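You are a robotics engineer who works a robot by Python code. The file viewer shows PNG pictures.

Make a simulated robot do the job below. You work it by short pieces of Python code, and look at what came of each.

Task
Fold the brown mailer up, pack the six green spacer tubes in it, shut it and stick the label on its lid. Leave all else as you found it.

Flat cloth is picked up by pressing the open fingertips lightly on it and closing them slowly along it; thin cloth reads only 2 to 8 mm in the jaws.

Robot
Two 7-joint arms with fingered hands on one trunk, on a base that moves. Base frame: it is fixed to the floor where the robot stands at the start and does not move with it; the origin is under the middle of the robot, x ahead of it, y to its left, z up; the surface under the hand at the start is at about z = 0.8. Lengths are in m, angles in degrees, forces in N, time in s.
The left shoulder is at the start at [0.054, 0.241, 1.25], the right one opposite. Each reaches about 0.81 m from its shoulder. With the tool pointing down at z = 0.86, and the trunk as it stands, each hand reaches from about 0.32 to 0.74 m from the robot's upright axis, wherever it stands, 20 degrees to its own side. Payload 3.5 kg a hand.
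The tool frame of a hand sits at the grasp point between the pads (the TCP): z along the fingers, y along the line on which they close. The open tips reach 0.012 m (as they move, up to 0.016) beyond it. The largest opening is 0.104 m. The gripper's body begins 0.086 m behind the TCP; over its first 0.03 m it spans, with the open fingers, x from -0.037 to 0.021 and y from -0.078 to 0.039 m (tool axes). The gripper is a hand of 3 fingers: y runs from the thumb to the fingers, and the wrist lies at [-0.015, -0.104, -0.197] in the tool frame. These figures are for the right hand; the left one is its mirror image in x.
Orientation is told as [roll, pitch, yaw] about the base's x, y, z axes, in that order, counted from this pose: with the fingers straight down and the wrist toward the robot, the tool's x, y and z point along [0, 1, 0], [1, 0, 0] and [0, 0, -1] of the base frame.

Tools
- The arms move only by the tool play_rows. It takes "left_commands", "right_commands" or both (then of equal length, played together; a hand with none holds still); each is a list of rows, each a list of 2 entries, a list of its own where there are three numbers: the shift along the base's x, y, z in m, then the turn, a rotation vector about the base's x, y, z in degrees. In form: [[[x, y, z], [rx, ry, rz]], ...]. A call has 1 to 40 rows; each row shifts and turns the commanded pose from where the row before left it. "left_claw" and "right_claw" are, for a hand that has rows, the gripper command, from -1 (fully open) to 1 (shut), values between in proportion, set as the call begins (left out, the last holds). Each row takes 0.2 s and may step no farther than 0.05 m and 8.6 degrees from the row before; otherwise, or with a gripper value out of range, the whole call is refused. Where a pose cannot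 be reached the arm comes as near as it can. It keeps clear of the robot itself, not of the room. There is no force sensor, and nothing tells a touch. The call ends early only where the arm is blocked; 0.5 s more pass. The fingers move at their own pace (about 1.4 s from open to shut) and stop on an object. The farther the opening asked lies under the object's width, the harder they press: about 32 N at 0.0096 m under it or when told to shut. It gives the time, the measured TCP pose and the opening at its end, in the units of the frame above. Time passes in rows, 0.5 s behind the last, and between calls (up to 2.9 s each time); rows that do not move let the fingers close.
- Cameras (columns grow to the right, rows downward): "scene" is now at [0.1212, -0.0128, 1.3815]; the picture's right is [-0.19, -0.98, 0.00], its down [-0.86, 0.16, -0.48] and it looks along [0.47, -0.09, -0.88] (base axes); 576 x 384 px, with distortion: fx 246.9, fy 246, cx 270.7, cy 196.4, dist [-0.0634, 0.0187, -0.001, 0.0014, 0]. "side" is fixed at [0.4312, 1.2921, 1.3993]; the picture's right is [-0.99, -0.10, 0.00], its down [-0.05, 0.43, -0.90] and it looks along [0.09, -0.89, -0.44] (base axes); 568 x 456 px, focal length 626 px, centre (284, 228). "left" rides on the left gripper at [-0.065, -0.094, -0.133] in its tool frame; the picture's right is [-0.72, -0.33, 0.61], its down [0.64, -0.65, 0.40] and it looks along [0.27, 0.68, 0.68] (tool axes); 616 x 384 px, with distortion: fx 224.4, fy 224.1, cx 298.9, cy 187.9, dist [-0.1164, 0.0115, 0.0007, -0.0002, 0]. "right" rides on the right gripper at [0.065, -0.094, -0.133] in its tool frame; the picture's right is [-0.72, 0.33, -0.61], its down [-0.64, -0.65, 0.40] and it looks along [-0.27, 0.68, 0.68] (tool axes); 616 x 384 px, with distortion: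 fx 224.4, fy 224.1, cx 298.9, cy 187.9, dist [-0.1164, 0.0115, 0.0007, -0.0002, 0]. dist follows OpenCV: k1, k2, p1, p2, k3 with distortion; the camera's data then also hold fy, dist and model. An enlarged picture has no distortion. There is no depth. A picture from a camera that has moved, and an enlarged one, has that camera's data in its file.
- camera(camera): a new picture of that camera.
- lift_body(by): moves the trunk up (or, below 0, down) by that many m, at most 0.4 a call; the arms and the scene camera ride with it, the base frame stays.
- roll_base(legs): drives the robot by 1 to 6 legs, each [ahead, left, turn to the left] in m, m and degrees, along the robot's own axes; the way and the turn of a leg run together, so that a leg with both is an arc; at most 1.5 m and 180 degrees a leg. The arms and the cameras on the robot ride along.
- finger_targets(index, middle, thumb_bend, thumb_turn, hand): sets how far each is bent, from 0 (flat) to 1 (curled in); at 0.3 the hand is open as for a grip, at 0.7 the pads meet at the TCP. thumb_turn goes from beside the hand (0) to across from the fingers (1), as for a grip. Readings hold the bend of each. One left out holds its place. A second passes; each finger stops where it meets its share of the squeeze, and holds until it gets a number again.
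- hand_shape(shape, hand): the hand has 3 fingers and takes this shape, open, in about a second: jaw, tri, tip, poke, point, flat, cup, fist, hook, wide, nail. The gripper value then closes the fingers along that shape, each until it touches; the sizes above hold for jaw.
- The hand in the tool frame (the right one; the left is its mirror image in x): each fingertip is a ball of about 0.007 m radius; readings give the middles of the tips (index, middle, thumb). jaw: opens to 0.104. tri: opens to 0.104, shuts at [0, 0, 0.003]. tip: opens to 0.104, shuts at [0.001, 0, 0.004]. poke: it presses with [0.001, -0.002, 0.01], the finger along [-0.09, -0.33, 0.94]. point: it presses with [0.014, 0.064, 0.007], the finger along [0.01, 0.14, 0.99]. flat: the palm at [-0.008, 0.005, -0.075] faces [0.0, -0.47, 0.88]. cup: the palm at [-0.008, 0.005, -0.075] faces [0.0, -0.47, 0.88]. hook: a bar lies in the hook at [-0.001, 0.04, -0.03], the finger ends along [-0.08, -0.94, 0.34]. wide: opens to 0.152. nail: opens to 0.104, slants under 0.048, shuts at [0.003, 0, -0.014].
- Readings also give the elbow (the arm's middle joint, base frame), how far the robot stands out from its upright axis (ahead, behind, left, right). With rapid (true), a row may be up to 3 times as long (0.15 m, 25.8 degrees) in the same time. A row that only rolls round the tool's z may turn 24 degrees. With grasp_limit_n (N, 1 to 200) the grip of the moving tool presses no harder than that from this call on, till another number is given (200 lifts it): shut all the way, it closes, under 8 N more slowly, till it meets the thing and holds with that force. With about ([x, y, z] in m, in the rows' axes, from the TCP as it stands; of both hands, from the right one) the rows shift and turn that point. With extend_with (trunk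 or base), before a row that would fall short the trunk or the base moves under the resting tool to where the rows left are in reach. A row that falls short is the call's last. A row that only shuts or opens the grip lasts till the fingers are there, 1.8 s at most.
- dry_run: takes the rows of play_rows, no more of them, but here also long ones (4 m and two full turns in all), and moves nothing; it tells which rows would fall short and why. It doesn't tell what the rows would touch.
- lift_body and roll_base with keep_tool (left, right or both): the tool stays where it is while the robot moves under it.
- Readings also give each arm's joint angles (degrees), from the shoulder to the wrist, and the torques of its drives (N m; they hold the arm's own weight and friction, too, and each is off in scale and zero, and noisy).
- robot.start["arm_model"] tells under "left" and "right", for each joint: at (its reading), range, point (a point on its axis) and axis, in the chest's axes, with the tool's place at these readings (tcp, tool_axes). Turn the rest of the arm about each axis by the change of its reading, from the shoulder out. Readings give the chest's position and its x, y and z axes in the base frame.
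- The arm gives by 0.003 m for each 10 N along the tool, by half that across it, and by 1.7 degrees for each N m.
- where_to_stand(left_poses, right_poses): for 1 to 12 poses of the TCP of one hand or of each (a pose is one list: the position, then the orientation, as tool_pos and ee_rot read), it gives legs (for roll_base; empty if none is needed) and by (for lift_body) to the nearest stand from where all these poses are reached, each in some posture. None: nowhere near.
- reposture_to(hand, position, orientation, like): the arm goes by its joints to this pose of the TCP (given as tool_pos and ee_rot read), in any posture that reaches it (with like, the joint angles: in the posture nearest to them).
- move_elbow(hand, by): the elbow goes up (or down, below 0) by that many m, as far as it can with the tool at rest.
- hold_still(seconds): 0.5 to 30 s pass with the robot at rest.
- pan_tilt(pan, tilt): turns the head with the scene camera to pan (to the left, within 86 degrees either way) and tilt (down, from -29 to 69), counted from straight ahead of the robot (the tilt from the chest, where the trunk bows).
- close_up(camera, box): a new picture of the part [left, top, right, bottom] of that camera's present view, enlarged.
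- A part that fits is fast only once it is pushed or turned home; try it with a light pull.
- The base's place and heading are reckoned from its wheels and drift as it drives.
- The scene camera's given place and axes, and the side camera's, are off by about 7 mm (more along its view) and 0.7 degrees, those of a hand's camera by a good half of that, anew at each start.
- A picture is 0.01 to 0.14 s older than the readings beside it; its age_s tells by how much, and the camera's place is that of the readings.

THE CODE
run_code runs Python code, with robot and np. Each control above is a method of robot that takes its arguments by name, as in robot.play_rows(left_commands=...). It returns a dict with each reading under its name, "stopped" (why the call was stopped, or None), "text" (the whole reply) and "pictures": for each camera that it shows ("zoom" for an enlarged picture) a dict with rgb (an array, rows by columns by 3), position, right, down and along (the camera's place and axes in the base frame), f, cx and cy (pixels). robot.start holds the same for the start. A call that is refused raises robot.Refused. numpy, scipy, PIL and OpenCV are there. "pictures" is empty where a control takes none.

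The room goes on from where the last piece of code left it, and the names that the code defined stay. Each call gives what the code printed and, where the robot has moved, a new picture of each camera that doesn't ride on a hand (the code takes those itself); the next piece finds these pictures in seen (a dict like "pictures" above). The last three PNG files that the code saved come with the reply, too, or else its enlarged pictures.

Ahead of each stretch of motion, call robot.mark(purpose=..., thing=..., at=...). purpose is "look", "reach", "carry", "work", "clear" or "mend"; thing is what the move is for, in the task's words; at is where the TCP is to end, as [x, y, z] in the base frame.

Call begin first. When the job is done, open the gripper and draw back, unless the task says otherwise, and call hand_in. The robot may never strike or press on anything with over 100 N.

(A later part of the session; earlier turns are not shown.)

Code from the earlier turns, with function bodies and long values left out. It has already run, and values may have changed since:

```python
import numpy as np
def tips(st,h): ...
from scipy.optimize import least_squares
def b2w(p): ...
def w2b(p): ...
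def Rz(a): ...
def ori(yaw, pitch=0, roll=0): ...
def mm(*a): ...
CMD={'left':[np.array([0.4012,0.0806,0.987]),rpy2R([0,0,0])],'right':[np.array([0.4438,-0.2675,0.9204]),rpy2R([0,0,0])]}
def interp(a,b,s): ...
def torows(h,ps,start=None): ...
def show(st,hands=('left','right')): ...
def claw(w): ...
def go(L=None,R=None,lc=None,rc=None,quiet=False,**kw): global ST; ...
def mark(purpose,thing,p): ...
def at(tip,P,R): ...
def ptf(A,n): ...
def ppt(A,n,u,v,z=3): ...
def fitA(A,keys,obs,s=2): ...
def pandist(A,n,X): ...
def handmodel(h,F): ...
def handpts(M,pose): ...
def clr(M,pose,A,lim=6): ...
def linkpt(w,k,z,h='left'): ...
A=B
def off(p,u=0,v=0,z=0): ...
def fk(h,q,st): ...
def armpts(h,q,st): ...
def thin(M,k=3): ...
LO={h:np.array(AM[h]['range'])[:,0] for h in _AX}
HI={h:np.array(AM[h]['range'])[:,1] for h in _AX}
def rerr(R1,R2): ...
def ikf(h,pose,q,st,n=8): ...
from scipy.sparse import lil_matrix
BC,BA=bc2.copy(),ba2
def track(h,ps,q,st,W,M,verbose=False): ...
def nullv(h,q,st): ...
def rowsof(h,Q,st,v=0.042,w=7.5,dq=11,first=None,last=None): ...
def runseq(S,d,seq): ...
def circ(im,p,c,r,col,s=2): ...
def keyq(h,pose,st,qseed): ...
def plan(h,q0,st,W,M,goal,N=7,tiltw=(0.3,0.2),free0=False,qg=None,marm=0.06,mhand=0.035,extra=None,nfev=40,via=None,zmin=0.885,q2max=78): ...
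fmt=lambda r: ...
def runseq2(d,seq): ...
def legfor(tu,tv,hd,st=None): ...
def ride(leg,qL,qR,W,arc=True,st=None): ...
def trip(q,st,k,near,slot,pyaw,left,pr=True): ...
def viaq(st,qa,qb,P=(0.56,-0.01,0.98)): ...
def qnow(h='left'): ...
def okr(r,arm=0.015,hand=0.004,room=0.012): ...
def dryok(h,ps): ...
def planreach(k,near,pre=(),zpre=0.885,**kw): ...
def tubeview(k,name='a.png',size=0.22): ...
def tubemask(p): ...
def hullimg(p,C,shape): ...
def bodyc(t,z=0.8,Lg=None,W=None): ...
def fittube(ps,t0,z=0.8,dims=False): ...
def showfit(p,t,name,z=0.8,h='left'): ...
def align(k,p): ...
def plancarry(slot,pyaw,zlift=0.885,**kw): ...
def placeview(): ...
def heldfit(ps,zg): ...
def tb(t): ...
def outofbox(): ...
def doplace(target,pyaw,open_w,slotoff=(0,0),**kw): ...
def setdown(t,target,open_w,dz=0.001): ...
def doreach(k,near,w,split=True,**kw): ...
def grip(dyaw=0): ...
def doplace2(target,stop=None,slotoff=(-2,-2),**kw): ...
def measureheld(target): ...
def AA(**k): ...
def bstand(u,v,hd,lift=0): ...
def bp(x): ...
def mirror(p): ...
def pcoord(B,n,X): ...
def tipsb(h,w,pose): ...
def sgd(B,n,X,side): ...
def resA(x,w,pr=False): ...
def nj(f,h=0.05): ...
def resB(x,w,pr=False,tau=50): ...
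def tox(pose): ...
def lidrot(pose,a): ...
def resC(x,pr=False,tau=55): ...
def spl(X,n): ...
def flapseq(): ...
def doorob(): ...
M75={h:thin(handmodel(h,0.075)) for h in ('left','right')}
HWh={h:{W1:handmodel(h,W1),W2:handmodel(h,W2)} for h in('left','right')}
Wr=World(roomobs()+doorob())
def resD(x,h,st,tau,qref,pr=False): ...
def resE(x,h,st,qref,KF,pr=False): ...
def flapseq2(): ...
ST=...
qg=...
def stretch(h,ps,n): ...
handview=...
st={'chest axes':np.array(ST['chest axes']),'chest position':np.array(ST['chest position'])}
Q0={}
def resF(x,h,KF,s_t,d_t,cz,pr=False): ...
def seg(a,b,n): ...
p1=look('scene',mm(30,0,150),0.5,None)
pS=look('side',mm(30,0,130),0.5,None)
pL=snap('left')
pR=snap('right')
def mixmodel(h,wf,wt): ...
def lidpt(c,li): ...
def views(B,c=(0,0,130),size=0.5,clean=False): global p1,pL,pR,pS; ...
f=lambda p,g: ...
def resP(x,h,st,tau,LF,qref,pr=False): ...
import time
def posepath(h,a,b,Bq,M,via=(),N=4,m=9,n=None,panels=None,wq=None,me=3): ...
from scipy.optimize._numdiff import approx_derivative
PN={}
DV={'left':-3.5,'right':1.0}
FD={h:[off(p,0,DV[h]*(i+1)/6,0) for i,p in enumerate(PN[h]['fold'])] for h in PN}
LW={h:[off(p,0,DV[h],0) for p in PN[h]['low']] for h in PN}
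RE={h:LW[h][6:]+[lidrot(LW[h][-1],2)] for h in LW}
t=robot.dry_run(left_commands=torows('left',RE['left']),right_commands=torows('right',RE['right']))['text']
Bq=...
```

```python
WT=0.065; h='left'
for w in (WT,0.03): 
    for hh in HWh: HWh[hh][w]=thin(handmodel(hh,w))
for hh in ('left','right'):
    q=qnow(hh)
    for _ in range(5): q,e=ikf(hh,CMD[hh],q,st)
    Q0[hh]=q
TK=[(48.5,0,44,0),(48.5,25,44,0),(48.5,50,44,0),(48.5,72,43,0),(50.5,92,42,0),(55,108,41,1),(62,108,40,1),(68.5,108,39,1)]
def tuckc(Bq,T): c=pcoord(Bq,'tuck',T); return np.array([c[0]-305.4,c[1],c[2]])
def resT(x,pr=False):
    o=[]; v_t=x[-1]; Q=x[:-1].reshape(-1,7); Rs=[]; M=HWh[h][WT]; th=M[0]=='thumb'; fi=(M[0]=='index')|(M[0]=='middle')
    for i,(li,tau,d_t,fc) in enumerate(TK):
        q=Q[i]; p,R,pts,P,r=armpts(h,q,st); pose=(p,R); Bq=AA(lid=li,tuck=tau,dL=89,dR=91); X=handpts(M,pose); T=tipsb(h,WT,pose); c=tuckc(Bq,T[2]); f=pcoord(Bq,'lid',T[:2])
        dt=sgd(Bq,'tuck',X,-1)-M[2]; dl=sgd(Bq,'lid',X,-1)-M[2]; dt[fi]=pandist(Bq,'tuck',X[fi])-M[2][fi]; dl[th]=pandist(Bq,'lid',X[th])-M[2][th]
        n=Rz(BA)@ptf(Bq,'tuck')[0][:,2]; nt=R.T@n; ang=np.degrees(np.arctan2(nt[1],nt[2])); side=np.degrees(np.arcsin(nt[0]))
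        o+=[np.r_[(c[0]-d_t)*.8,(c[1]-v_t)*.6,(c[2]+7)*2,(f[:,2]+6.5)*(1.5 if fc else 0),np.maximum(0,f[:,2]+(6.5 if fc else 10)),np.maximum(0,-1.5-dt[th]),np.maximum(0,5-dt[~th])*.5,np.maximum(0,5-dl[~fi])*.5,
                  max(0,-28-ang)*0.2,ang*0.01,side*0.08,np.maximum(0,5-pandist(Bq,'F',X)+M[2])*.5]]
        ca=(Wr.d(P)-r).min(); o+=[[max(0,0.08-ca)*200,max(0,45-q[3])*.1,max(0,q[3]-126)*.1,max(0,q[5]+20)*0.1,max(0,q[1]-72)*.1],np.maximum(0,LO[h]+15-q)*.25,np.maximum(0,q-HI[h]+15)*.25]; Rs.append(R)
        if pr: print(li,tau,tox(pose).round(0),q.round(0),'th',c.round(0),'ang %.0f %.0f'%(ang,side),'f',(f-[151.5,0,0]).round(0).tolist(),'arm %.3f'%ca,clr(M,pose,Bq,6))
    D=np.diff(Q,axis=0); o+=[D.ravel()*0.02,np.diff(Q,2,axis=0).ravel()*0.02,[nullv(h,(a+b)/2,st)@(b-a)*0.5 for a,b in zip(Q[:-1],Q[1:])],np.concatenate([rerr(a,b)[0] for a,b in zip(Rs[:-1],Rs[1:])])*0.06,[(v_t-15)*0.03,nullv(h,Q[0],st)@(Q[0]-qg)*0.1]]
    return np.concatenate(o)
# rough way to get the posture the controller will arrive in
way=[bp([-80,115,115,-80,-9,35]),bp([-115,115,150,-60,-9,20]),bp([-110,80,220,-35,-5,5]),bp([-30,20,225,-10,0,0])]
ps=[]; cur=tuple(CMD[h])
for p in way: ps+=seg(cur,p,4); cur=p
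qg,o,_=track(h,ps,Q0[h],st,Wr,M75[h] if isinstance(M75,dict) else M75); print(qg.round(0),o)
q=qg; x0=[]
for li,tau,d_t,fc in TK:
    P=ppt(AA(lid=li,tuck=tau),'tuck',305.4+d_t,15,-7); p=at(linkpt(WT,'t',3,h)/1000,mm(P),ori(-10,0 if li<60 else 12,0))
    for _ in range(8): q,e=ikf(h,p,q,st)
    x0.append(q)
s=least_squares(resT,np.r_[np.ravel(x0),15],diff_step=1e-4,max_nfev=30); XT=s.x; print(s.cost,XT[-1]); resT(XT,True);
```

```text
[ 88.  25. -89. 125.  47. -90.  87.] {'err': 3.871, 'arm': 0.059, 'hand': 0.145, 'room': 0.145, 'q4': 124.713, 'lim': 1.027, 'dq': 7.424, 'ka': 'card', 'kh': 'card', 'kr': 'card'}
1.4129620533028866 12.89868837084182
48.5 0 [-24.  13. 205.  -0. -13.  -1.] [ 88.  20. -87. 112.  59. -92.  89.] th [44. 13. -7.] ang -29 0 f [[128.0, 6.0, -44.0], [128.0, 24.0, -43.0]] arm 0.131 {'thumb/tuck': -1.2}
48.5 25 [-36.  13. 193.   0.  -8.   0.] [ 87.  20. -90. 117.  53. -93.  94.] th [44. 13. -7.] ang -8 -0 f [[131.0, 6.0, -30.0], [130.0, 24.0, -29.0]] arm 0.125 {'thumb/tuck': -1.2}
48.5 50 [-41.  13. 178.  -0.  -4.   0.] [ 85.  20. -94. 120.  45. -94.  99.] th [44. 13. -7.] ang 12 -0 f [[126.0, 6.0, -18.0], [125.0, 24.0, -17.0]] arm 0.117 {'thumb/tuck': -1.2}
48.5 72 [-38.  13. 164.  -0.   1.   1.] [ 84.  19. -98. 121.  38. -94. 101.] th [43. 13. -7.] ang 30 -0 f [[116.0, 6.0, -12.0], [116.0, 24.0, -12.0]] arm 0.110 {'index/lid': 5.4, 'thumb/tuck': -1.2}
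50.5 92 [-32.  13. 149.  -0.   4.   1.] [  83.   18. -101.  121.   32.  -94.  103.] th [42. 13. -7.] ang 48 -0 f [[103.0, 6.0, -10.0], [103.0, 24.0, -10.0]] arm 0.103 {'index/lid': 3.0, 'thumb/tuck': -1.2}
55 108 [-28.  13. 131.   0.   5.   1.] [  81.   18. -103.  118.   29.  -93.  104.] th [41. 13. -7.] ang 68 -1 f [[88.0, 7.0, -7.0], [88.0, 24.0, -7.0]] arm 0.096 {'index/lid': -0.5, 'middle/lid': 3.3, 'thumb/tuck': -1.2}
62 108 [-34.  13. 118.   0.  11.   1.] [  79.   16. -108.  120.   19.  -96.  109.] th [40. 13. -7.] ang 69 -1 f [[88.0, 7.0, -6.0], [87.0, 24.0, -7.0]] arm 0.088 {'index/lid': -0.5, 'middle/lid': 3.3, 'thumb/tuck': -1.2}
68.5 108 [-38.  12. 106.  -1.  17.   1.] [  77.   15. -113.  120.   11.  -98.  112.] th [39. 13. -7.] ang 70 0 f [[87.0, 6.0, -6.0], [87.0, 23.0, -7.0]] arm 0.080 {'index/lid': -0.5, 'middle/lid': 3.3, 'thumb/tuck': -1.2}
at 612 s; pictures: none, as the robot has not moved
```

```python
def qpath(h,q0,qg,Bq,M,via,N=7,m=14,me=5,other=None,marm=0.06,nfev=25,panels=None,fixq=False,goalpose=None,q6max=-15):
    panels=panels or ['lid','tuck','dL','dR','sL','sR','F','oL','oR']
    K=np.array([q0]+list(via)+[qg]); c=np.r_[0,np.cumsum(np.linalg.norm(np.diff(K,axis=0),axis=1))]
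    x0=np.array([np.interp(np.linspace(0,c[-1],N+1)[1:],c,K[:,j]) for j in range(7)]).T.ravel(); g=goalpose or fk(h,qg,st)[:2]
    def ev(q):
        p,R,pts,P,r=armpts(h,q,st); X=handpts(M,(p,R)); d=np.min([pandist(Bq,k,X) for k in panels],axis=0)-M[2]
        D=Wr.d(np.r_[P,b2w(X/1000)[::4]])-np.r_[r,M[2][::4]/1000]
        do=(np.linalg.norm(X[:,None]-other[0][None],axis=2)-other[1][None]).min(1)-M[2] if other else np.array([99])
        return p,R,d,D[:,:14].min(),D[:,14:].min(),do.min()
    def f(x):
        Q=np.r_[[q0],x.reshape(N,7)]; o=[]
        for i in range(1,N+1):
            dq=Q[i]-Q[i-1]; oo=[dq*0.08,[nullv(h,(Q[i]+Q[i-1])/2,st)@dq*1.0]]; pp_=fk(h,Q[i-1],st)[0]
            for a in (1/3,2/3,1):
                q=Q[i-1]+dq*a; s=(i-1+a)/N; p,R,d,ca,ch,do=ev(q); mm_=min(m,me+70*min(s,1-s))
                oo+=[np.maximum(0,mm_-d)*0.5,[max(0,marm-ca)*300,max(0,0.03-ch)*300,max(0,20-do)*.3],(p-pp_)*130]; pp_=p
            q=Q[i]; oo+=[np.maximum(0,LO[h]+12-q)*.5,np.maximum(0,q-HI[h]+11)*.5,[max(0,q[1]-75)*.3,max(0,q[5]-q6max)*.2]]
            o.append(np.concatenate(oo))
        e,tr=rerr(R,g[1]); o.append(np.r_[(p-g[0])*2000,e*4,tr*50]); return o
    o=f(x0); n=len(o[0]); Sp=lil_matrix((n*N+len(o[-1]),len(x0)),dtype=int)
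    for i in range(N): Sp[n*i:n*i+n,max(0,7*i-7):7*i+7]=1
    Sp[n*N:,-7:]=1; Sp=Sp.tocsc()
    from scipy.optimize._numdiff import group_columns
    gr=group_columns(Sp); F=lambda x:np.concatenate(f(x))
    s=least_squares(F,x0,jac=lambda x:approx_derivative(F,x,method='2-point',abs_step=2e-2,sparsity=(Sp,gr)).toarray(),max_nfev=nfev,ftol=3e-4)
    Q=np.r_[[q0],s.x.reshape(N,7)]
    for q in Q:
        p,R,d,ca,ch,do=ev(q); print(tox((p,R)).round(0),q.round(0),'box %.0f arm %.3f room %.3f other %.0f'%(d.min(),ca,ch,do))
    return Q
def chk(h,ps,Bq,M,start=None,panels=None):
    panels=panels or ['lid','tuck','dL','dR','sL','sR','F','oL','oR']; cur=start or tuple(CMD[h]); out=[]
    for p in ps:
        out.append(round(float(min((np.min([pandist(Bq,k,handpts(M,interp(cur,p,a))) for k in panels],axis=0)-M[2]).min() for a in (.5,1))))); cur=p
    return out
Bq=AA(lid=48.5,dL=89,dR=92); QT=XT[:-1].reshape(-1,7); KT=[fk(h,q,st)[:2] for q in QT]
nrm=ptf(Bq,'tuck')[0][:,2]; preT=off(KT[0],*(-nrm*12))
qg=QT[0]
for _ in range(4): qg,e=ikf(h,preT,qg,st)
via=[]; q=Q0[h]
for p in [bp([-85,112,118,-75,-9,30]),bp([-120,105,160,-55,-10,15]),bp([-95,60,235,-25,-12,3])]:
    for _ in range(8): q,e=ikf(h,p,q,st)
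    via.append(q)
MRp=thin(handmodel('right',0.003),5); oth=(handpts(MRp,CMD['right']),MRp[2])
t0=time.time(); QW=qpath(h,Q0[h],qg,Bq,HWh[h][WT],via,other=oth,goalpose=preT); print(time.time()-t0)
WL=rowsof(h,QW,st,v=0.035,first=tuple(CMD[h]),last=preT); print(len(WL),chk(h,WL,Bq,handmodel(h,WT)),track(h,WL,Q0[h],st,Wr,M75[h] if isinstance(M75,dict) else M75)[:2])
```

```text
[-37. 104. 109. -83.  -9.  47.] [  77.   46. -114.  132.    1.  -54.   14.] box 15 arm 0.054 room 0.143 other 99
[-64.  96. 127. -81. -23.  42.] [  84.   34. -113.  135.   23.  -75.   11.] box 17 arm 0.090 room 0.191 other 85
[-87.  74. 160. -83. -32.  36.] [  89.   23. -106.  134.   43.  -86.   10.] box 15 arm 0.126 room 0.241 other 72
[-110.   53.  200.  -85.  -33.   30.] [ 93.  19. -98. 133.  59. -91.  13.] box 17 arm 0.154 room 0.258 other 77
[-128.   34.  244.  -83.  -28.   25.] [ 96.  17. -89. 134.  68. -92.  18.] box 20 arm 0.171 room 0.279 other 102
[-101.   25.  257.  -59.  -14.   20.] [ 93.  22. -84. 133.  62. -92.  39.] box 14 arm 0.155 room 0.292 other 117
[-59.  19. 243. -28. -13.   8.] [ 88.  21. -81. 120.  62. -95.  62.] box 21 arm 0.134 room 0.315 other 119
[-16.  13. 214.  -0. -13.  -1.] [ 83.  19. -80. 110.  56. -97.  84.] box 11 arm 0.111 room 0.346 other 114
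14.627422094345093
20 [13, 14, 16, 15, 14, 18, 15, 18, 17, 17, 14, 15, 19, 26, 27, 20, 14, 9, 9, 10] (array([ 82.4299,  19.1401, -79.954 , 109.975 ,  56.1911, -97.0341,  83.909 ]), {'err': 0.094, 'arm': 0.069, 'hand': 0.166, 'room': 0.166, 'q4': 109.975, 'lim': 9.118, 'dq': 10.995, 'ka': 'card', 'kh': 'card', 'kr': 'card'})
at 612 s; pictures: none, as the robot has not moved
```

```python
WL2=[tuple(CMD['left'])]+WL; RR=[off(CMD['right'],0,-1.2,0),off(CMD['right'],0,-2.5,0)]
t=robot.dry_run(left_commands=torows('left',WL2))['text']; print(t[:200])
if t.startswith('every row'):
    mark('reach','tuck flap of the lid',preT[0])
    go(WL2,RR,lc=claw(WT))
    Bq=AA(lid=48.5,dL=88,dR=92)
    views(Bq,c=(-20,0,130))
```

```text
every row is in reach
left fingertips at the last pose, as now bent (base frame): [[0.487, -0.126, 1.011], [0.49, -0.111, 1.011], [0.476, -0.119, 1.015]]
left tcp(box) [-15.9  11.7 214.1] dev [ 0.3 -1.1  0.3] rotdev [-0.1 -0.1  0.1] w 0.0654 jaw [0.45, 0.45, 0.45, 1.0]
    tips(box) [[22.9, 5.8, 201.0], [21.6, 22.0, 201.3], [-56.0, 11.7, 219.9]] q [82.3, 19.2, -80.0, 109.8, 56.0, -96.8, 83.9]
right tcp(box) [ -32.  -110.3  104.1] dev [ 0.7 -0.7  2.1] rotdev [ 0.2 -0.1 -0. ] w 0.0 jaw [0.7, 0.71, 0.7, 1.0]
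    tips(box) [[-29.3, -105.1, 94.9], [-26.8, -104.9, 114.5], [-29.7, -117.3, 102.7]] q [-14.3, 23.1, -29.4, 118.7, -19.3, -8.4, -60.3]
at 618 s; pictures: scene, side, a1.png, a2.png, a3.png
```

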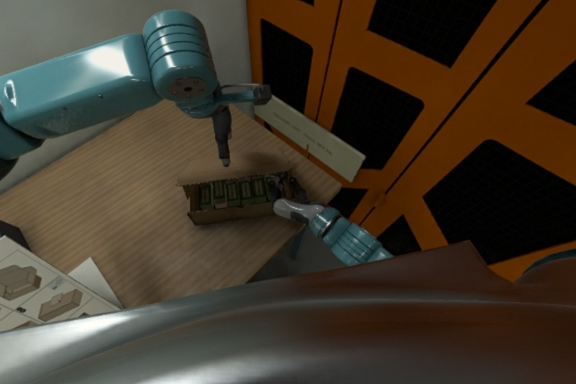

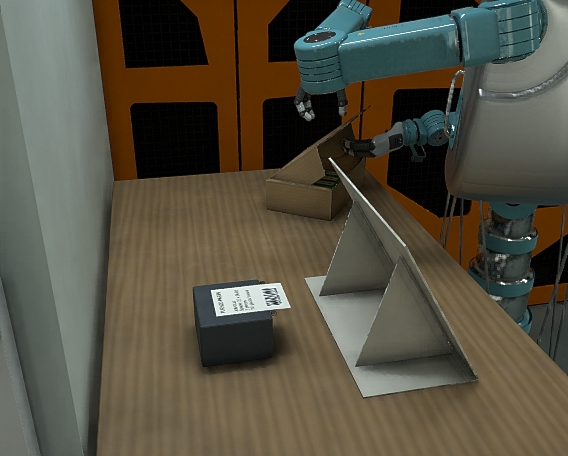

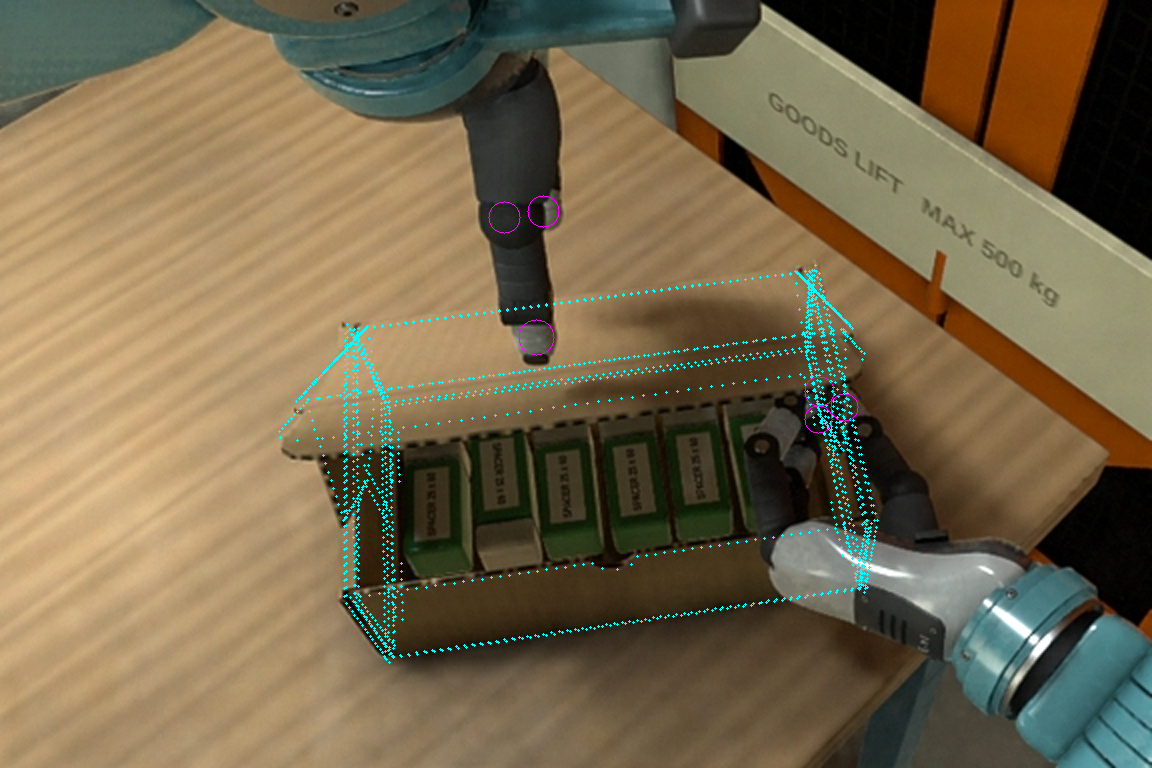

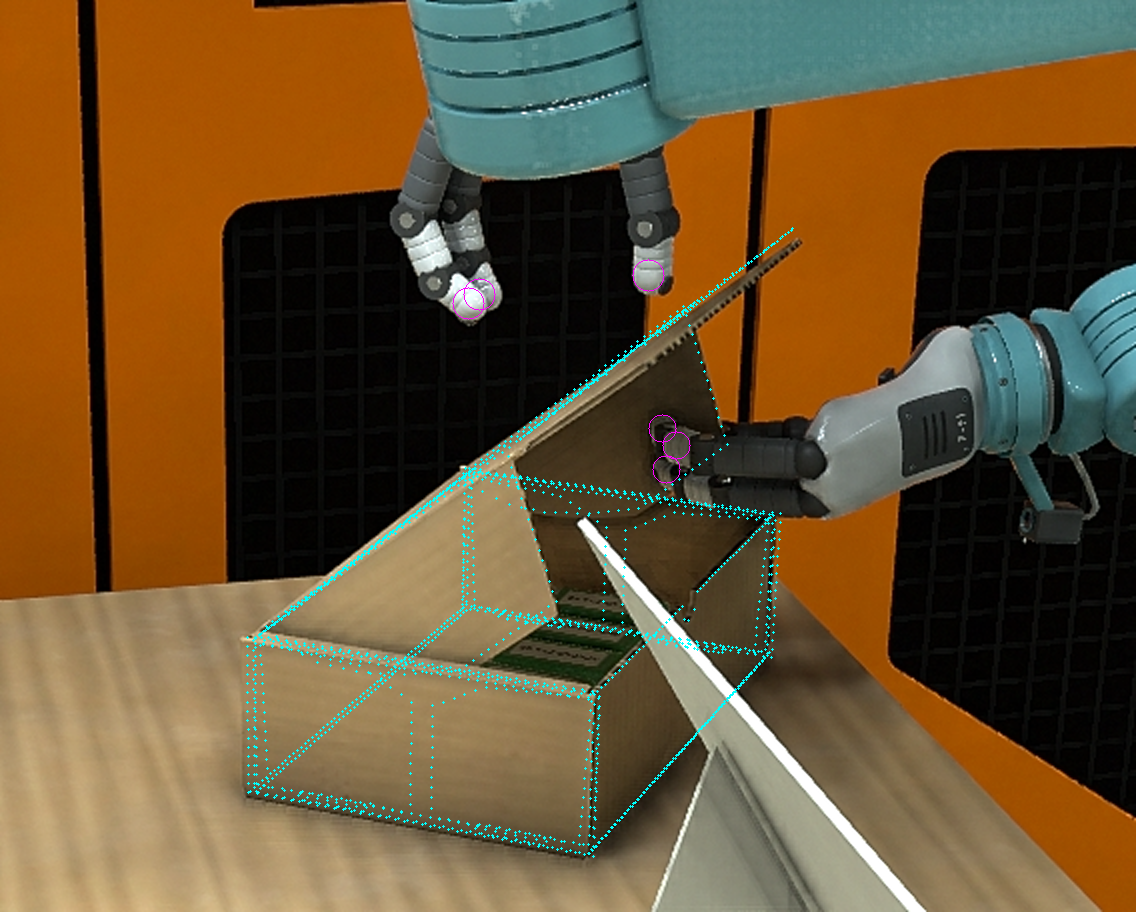

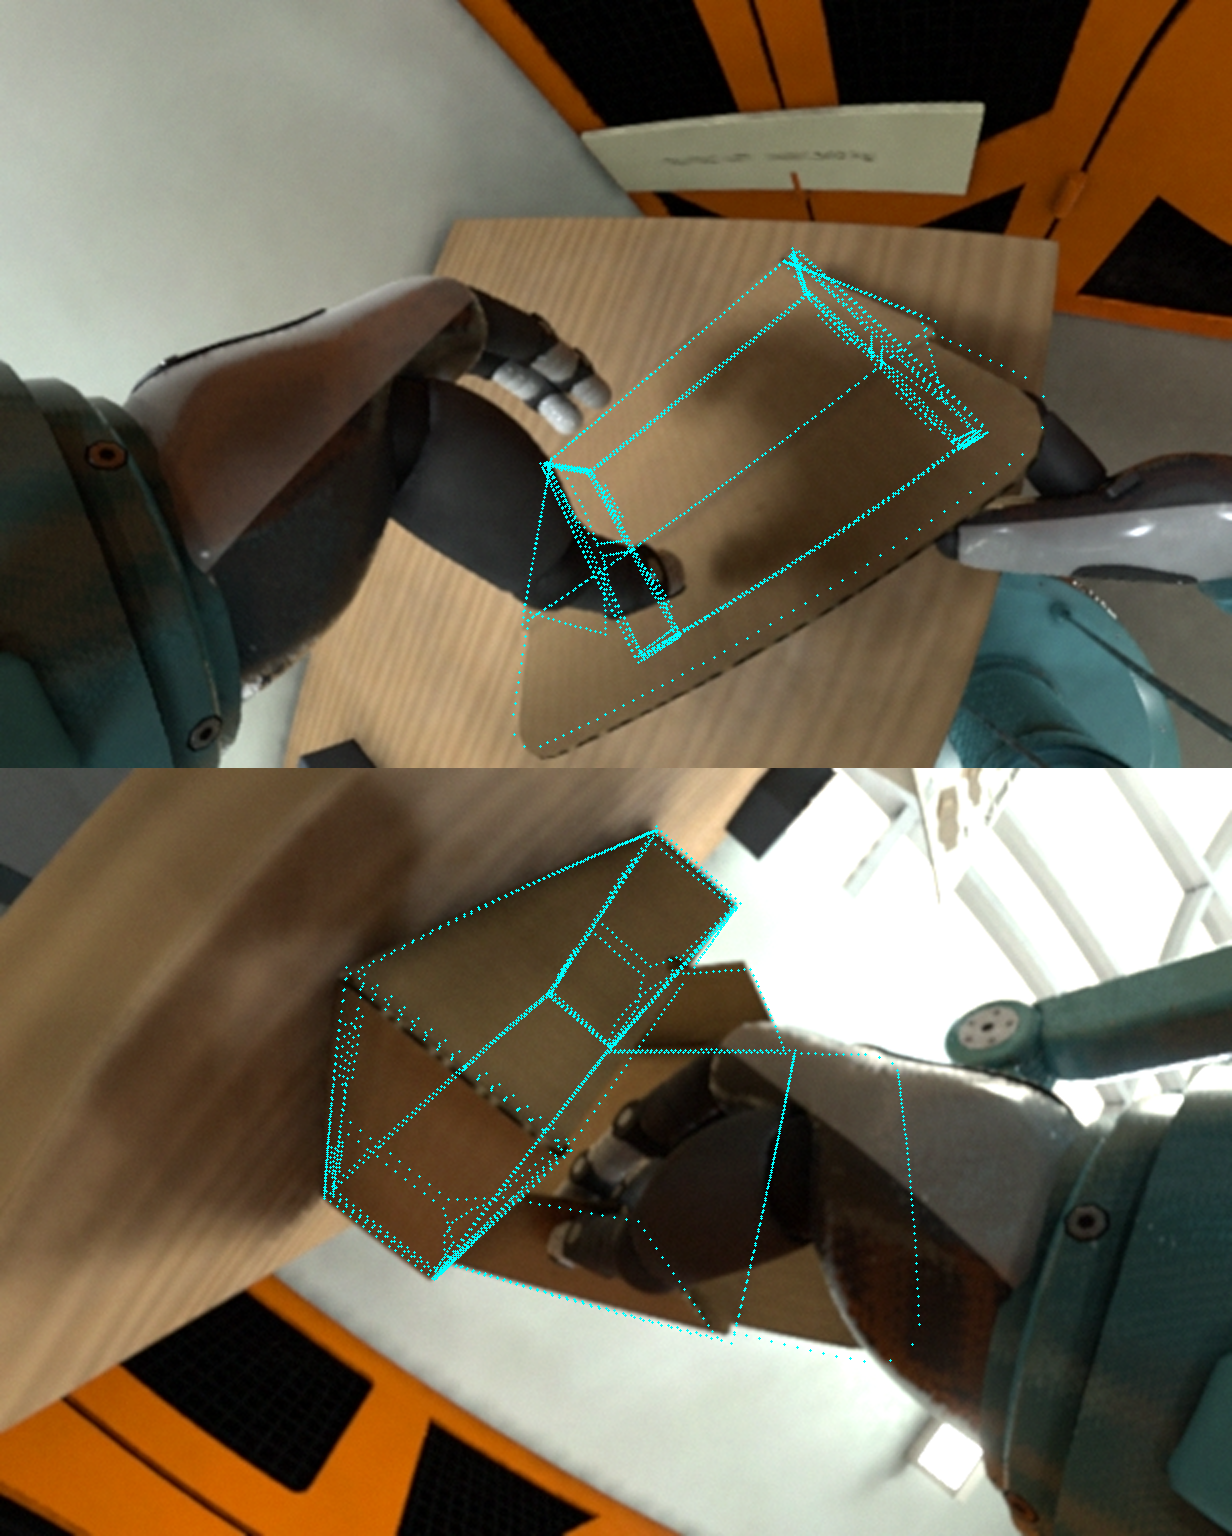

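```python
obs=[(pS,'tuck',(372,90),(648,366)),(pS,'tuck',(372,-90),(800,242)),(pS,'dL',(276.5,178),(556,617)),(pS,'dL',(299,114.3),(516,462)),(pS,'dR',(299,-114.3),(692,332)),
(pR,'dL',(276.5,178),(744,195)),(pR,'dR',(299,-114.3),(724,564)),(pL,'lid',(305.4,-114.3),(934,330)),(pL,'tuck',(372,90),(546,758)),(p1,'lid',(305.4,114.3),(296,412)),(p1,'tuck',(372,90),(318,459)),
(pS,'oL',(-80.5,125.5),(591,856)),(pS,'oL',(80.5,125.5),(247,794)),(p1,'F',(-151.3,122.3),(343,599)),(pR,'F',(-151.3,-122.3),(556,385))]
B=fitA(AA(lid=50,tuck=0,dL=88,dR=92),['lid','tuck','dL','u','v','yaw'],obs)
```

```text
{'lid': 51.4, 'tuck': -2.7, 'dL': 90.5, 'u': 1.0, 'v': 2.0, 'yaw': -0.1} res [8.3 1.8 0.4 2.5 5.5 0.9 4.6 3.  2.6 2.  1.1 1.2 1.5 2.  4. ]
at 618 s; pictures: none, as the robot has not moved
```

```python
A.update(u=0.5,v=1.0,yaw=0)
MR3=handmodel('right',0.003); poseR=(np.array(ST['right_tool_pos']),CMD['right'][1])
for tau in (55,60,65,70,75): print(tau,{k:v for k,v in clr(MR3,off(CMD['right'],1,-1,1.5),AA(lid=51,tuck=tau,dR=92),15).items() if 'tuck' in k})
TK=[(50,0,44,0),(50.5,22,44,0),(51,44,44,0),(51,66,43,0),(52.5,88,42,0),(56,108,41,1),(62,108,40,1),(68.5,108,39,1)]
h='left'; qg=qnow('left'); s=least_squares(resT,XT,diff_step=1e-4,max_nfev=20); XT=s.x; resT(XT,True); KT=[fk(h,q,st)[:2] for q in XT[:-1].reshape(-1,7)]
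# right hand's way out
h='right'; WR=0.022; HWh[h][WR]=thin(handmodel(h,WR)); Bq=AA(lid=51,tuck=66,dL=89,dR=88)
outR=bp([-125,-185,125,90,-10,-70]); via=[]; q=Q0[h]=ikf(h,CMD[h],qnow(h),st)[0]
for p in [bp([-75,-115,102,87,-4,-82]),bp([-110,-145,108,88,-7,-77]),outR]:
    for _ in range(8): q,e=ikf(h,p,q,st)
    via.append(q); print(q.round(0),e)
ps=seg(tuple(CMD[h]),bp([-75,-115,102,87,-4,-82]),2)+seg(bp([-75,-115,102,87,-4,-82]),bp([-110,-145,108,88,-7,-77]),2)+seg(bp([-110,-145,108,88,-7,-77]),outR,2)
print(chk(h,ps,Bq,handmodel(h,WR)),[clr(handmodel(h,WR),p,Bq,8) for p in ps],dryok(h,ps))
```

```text
55 {'palm/tuck': 14.2}
60 {'palm/tuck': 10.5, 'middle/tuck': 13.0}
65 {'palm/tuck': 8.1, 'middle/tuck': 8.1}
70 {'palm/tuck': 7.6, 'middle/tuck': 3.6}
75 {'palm/tuck': 8.1, 'middle/tuck': -0.6}
50 0 [-27.  11. 202.   6. -11.   3.] [  85.   16.  -86.  111.   56. -100.   93.] th [44.  7. -7.] ang -28 1 f [[128.0, 8.0, -44.0], [129.0, 25.0, -43.0]] arm 0.127 {'thumb/tuck': -1.2}
50.5 22 [-39.  11. 191.   5.  -7.   2.] [  84.   17.  -89.  117.   50. -100.   98.] th [44.  7. -7.] ang -11 -0 f [[131.0, 7.0, -32.0], [132.0, 24.0, -31.0]] arm 0.118 {'thumb/tuck': -1.2}
51 44 [-45.  10. 177.   4.  -2.   1.] [  83.   17.  -93.  120.   42. -100.  102.] th [44.  7. -7.] ang 7 -1 f [[128.0, 6.0, -21.0], [128.0, 23.0, -20.0]] arm 0.109 {'thumb/tuck': -1.2}
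51 66 [-43.   9. 163.   2.   3.   1.] [ 82.  17. -97. 122.  35. -99. 104.] th [43.  7. -7.] ang 24 -2 f [[120.0, 3.0, -14.0], [120.0, 21.0, -14.0]] arm 0.103 {'thumb/tuck': -1.2}
52.5 88 [-36.   8. 147.   0.   6.   1.] [  81.   17. -101.  121.   29.  -97.  104.] th [42.  7. -7.] ang 45 -1 f [[106.0, 1.0, -10.0], [105.0, 18.0, -10.0]] arm 0.098 {'index/lid': 3.0, 'thumb/tuck': -1.2}
56 108 [-28.   8. 129.   0.   6.   1.] [  80.   17. -103.  118.   27.  -94.  104.] th [41.  7. -7.] ang 68 -1 f [[88.0, 0.0, -7.0], [88.0, 18.0, -7.0]] arm 0.092 {'index/lid': -0.5, 'middle/lid': 3.3, 'thumb/tuck': -1.2}
62 108 [-33.   8. 118.   0.  11.   1.] [  78.   15. -107.  119.   19.  -97.  108.] th [40.  7. -7.] ang 69 -1 f [[88.0, 1.0, -6.0], [87.0, 18.0, -7.0]] arm 0.085 {'index/lid': -0.5, 'middle/lid': 3.3, 'thumb/tuck': -1.2}
68.5 108 [-37.   8. 106.   0.  17.   2.] [  76.   14. -112.  119.   11. -100.  111.] th [39.  7. -7.] ang 70 -1 f [[87.0, 1.0, -6.0], [87.0, 18.0, -7.0]] arm 0.080 {'index/lid': -0.5, 'middle/lid': 3.4, 'thumb/tuck': -1.2}
[-23.  24. -28. 124. -21.  -7. -61.] 0.03792564224839074
[-31.  32. -25. 133. -19. -13. -60.] 0.0008386208525357651
[-37.  40. -16. 133.   2.  -4. -72.] 29.53034476790399
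[5, 8, 15, 18, 29, 43] [{'thumb/dR': 6.1}, {}, {}, {}, {}, {}] True
at 618 s; pictures: scene, side
```

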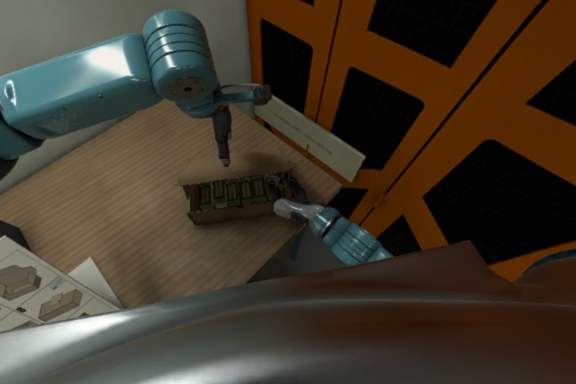

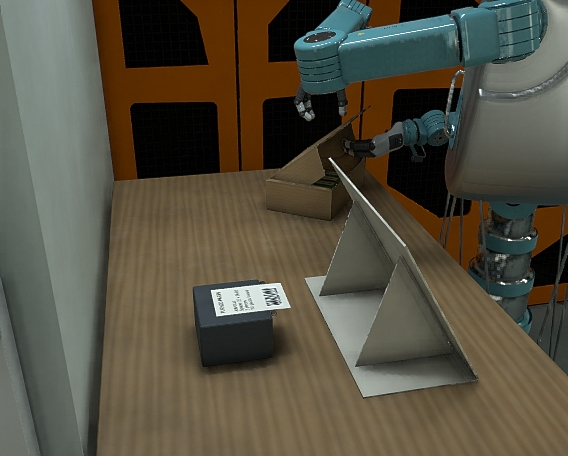

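```python
h='left'; THT=np.array(ST['left_fingertips'][2]); print(THT,linkpt(WT,'t',3,h))
def tpose(li,tau,d,pitch,n=-7,v=11): return at(THT,mm(ppt(AA(lid=li,tuck=tau),'tuck',305.4+d,v,n)),ori(0,pitch,0))
TKp=np.array([(50,0,44,-12),(50.5,22,44,-7),(51,44,44,-2),(51,66,43,3)])
ps=[tpose(*[np.interp(s_,np.arange(4),TKp[:,j]) for j in range(4)]) for s_ in np.linspace(0,3,8)]
ps=[tuple(interp(CMD[h],ps[0],0.6))]+ps
print([tox(p).round(0).tolist() for p in ps])
if dryok(h,ps):
    mark('work','tuck flap of the lid',ps[-1][0])
    go(ps,None); show(ST,['right'])
    Bq=AA(lid=51,tuck=66,dL=89,dR=92)
    print(tuckc(Bq,w2b(tips(ST,h))[2]*1000),ST['left_fingertips'])
    views(Bq,c=(-30,0,125),size=0.45)
```

```text
[ 0.     -0.0404  0.0033] [ -0.    -39.875   2.375]
[[-22.0, 12.0, 207.0, -0.0, -12.0, -0.0], [-26.0, 12.0, 203.0, -0.0, -12.0, 0.0], [-32.0, 12.0, 198.0, 0.0, -10.0, 0.0], [-37.0, 12.0, 193.0, -0.0, -8.0, 0.0], [-41.0, 12.0, 188.0, 0.0, -6.0, 0.0], [-43.0, 12.0, 182.0, 0.0, -3.0, 0.0], [-44.0, 12.0, 175.0, 0.0, -1.0, 0.0], [-44.0, 12.0, 170.0, 0.0, 1.0, -0.0], [-42.0, 12.0, 164.0, 0.0, 3.0, 0.0]]
left tcp(box) [-40.6  11.2 166.4] dev [ 1.5 -0.8  2.1] rotdev [ 0.2  0.8 -0.4] w 0.0671 jaw [0.45, 0.45, 0.44, 0.99]
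    tips(box) [[0.2, 5.0, 163.8], [-1.0, 21.2, 163.9], [-83.1, 12.3, 161.7]] q [77.5, 20.1, -92.5, 123.0, 32.4, -98.4, 97.3]
right tcp(box) [ -29.2 -109.8  102.5] dev [ 3.5 -0.3  0.5] rotdev [ 0.  -0.   0.1] w 0.0 jaw [0.7, 0.7, 0.7, 1.0]
    tips(box) [[-25.7, -105.3, 92.4], [-23.4, -103.2, 111.9], [-26.7, -116.2, 100.6]] q [-14.0, 23.1, -29.4, 118.1, -19.4, -8.1, -60.3]
[42.4707 11.3088 -9.8293] [[-0.0059, 0.0408, 0.0042], [0.0103, 0.0394, 0.004], [0.0008, -0.0426, 0.0031]]
at 621 s; pictures: scene, side, a1.png, a2.png, a3.png
```

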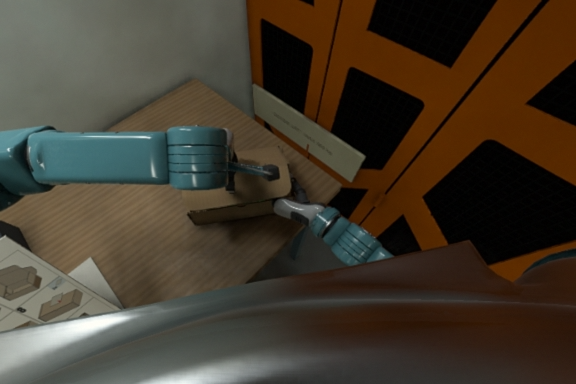

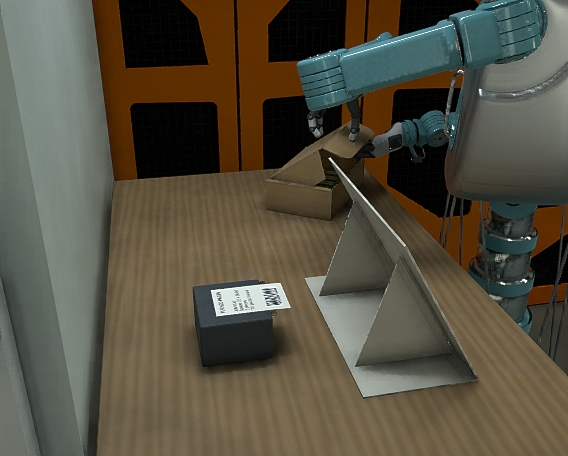

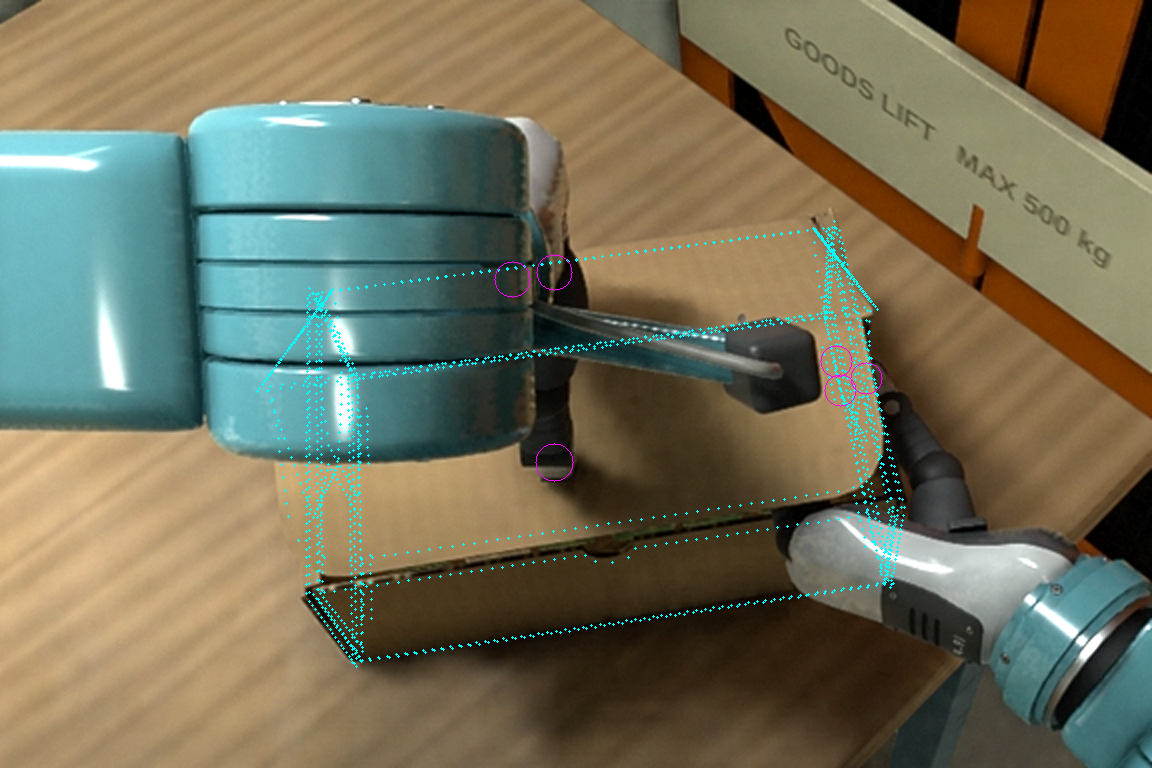

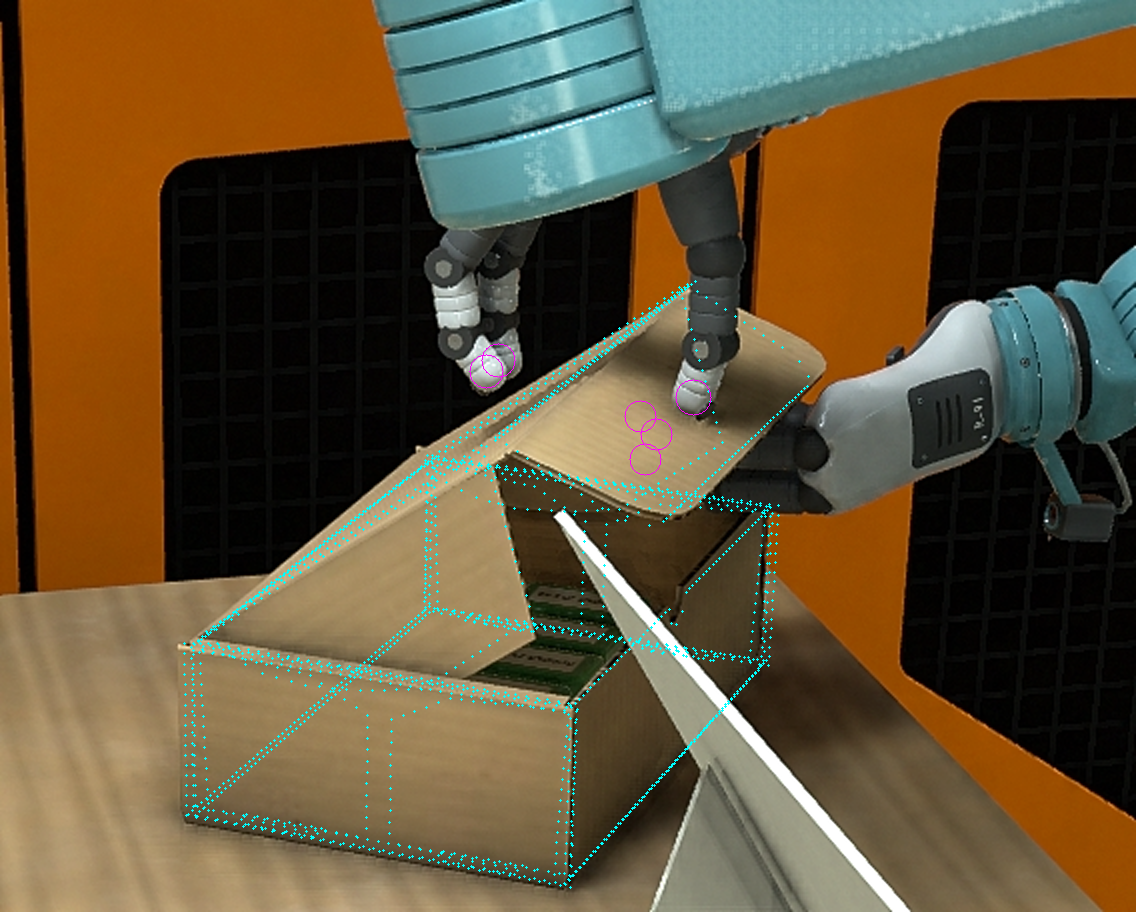

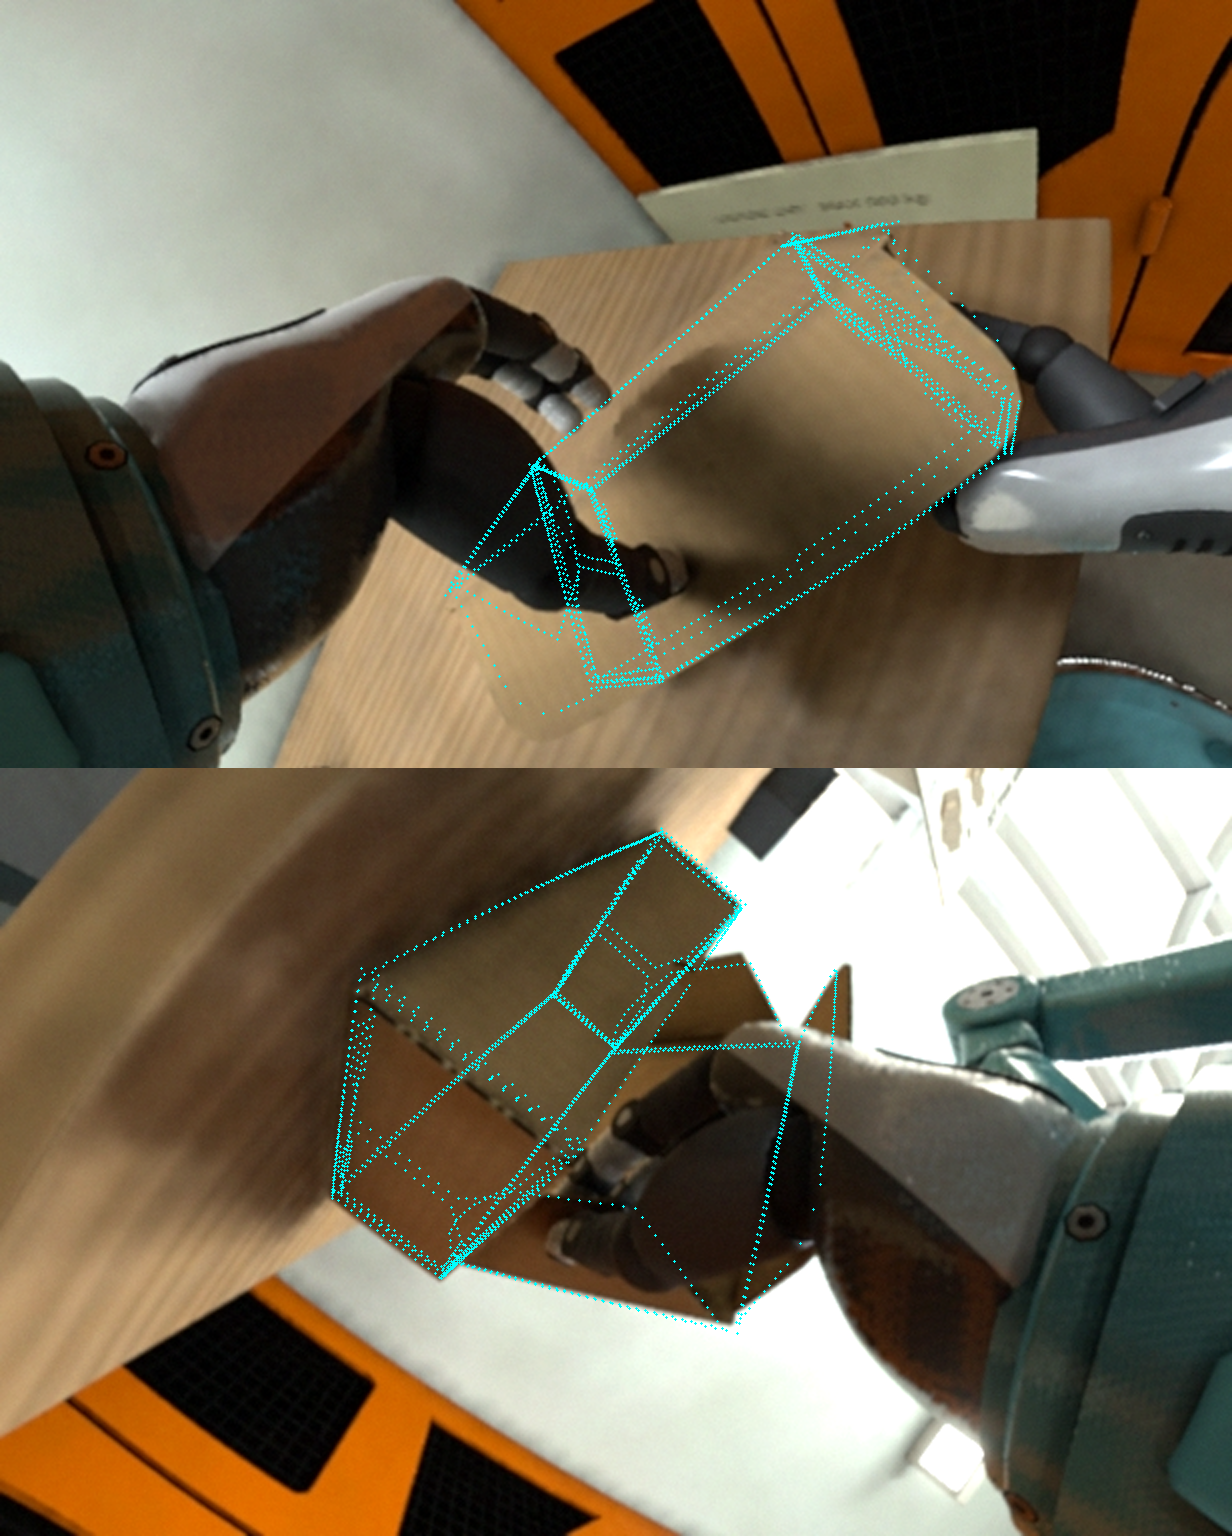

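```python
obs=[(pS,'tuck',(372,90),(688,510)),(pS,'tuck',(372,-90),(824,376)),(pS,'tuck',(305.4,109.5),(511,454)),(pS,'dL',(276.5,178),(533,634)),(pS,'dL',(299,114.3),(495,467)),
(pR,'dL',(276.5,178),(742,185)),(pR,'tuck',(372,90),(850,204)),(pR,'lid',(305.4,-114.3),(731,558)),(pL,'lid',(305.4,-114.3),(890,237)),(p1,'lid',(305.4,-114.3),(871,316)),(p1,'tuck',(372,90),(322,576)),
(pS,'oL',(-80.5,125.5),(568,886)),(pS,'oL',(80.5,125.5),(185,819)),(p1,'F',(-151.3,122.3),(305,596)),(pR,'F',(-151.3,-122.3),(560,392))]
B=fitA(AA(lid=52,tuck=60,dL=89,dR=92),['lid','tuck','u','v','yaw'],obs)
print(tuckc(B,w2b(tips(ST,'left'))[2]*1000), pcoord(B,'lid',w2b(tips(ST,'left'))[:2]*1000))
print(clr(MR3,(np.array(ST['right_tool_pos']),CMD['right'][1]),B,20))
handview(pS,'a2.png',B,gain=1.4)
```

```text
{'lid': 53.7, 'tuck': 52.0, 'u': 2.8, 'v': 4.4, 'yaw': 1.2} res [0.8 2.3 2.4 1.  2.6 2.1 3.7 2.8 1.4 0.9 6.9 1.  1.6 1.6 4. ]
[40.0859  9.7058 -6.1889] [[270.3683   0.6784 -22.5816]
 [271.2058  16.9116 -22.1126]]
{'index/F': 13.5, 'palm/tuck': 9.0, 'middle/tuck': 13.3, 'index/sR': 16.6, 'thumb/sR': 18.7, 'index/iR': 17.3, 'index/dR': -1.7, 'thumb/dR': 0.7, 'middle/dR': -0.2}
at 621 s; pictures: a2.png
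```

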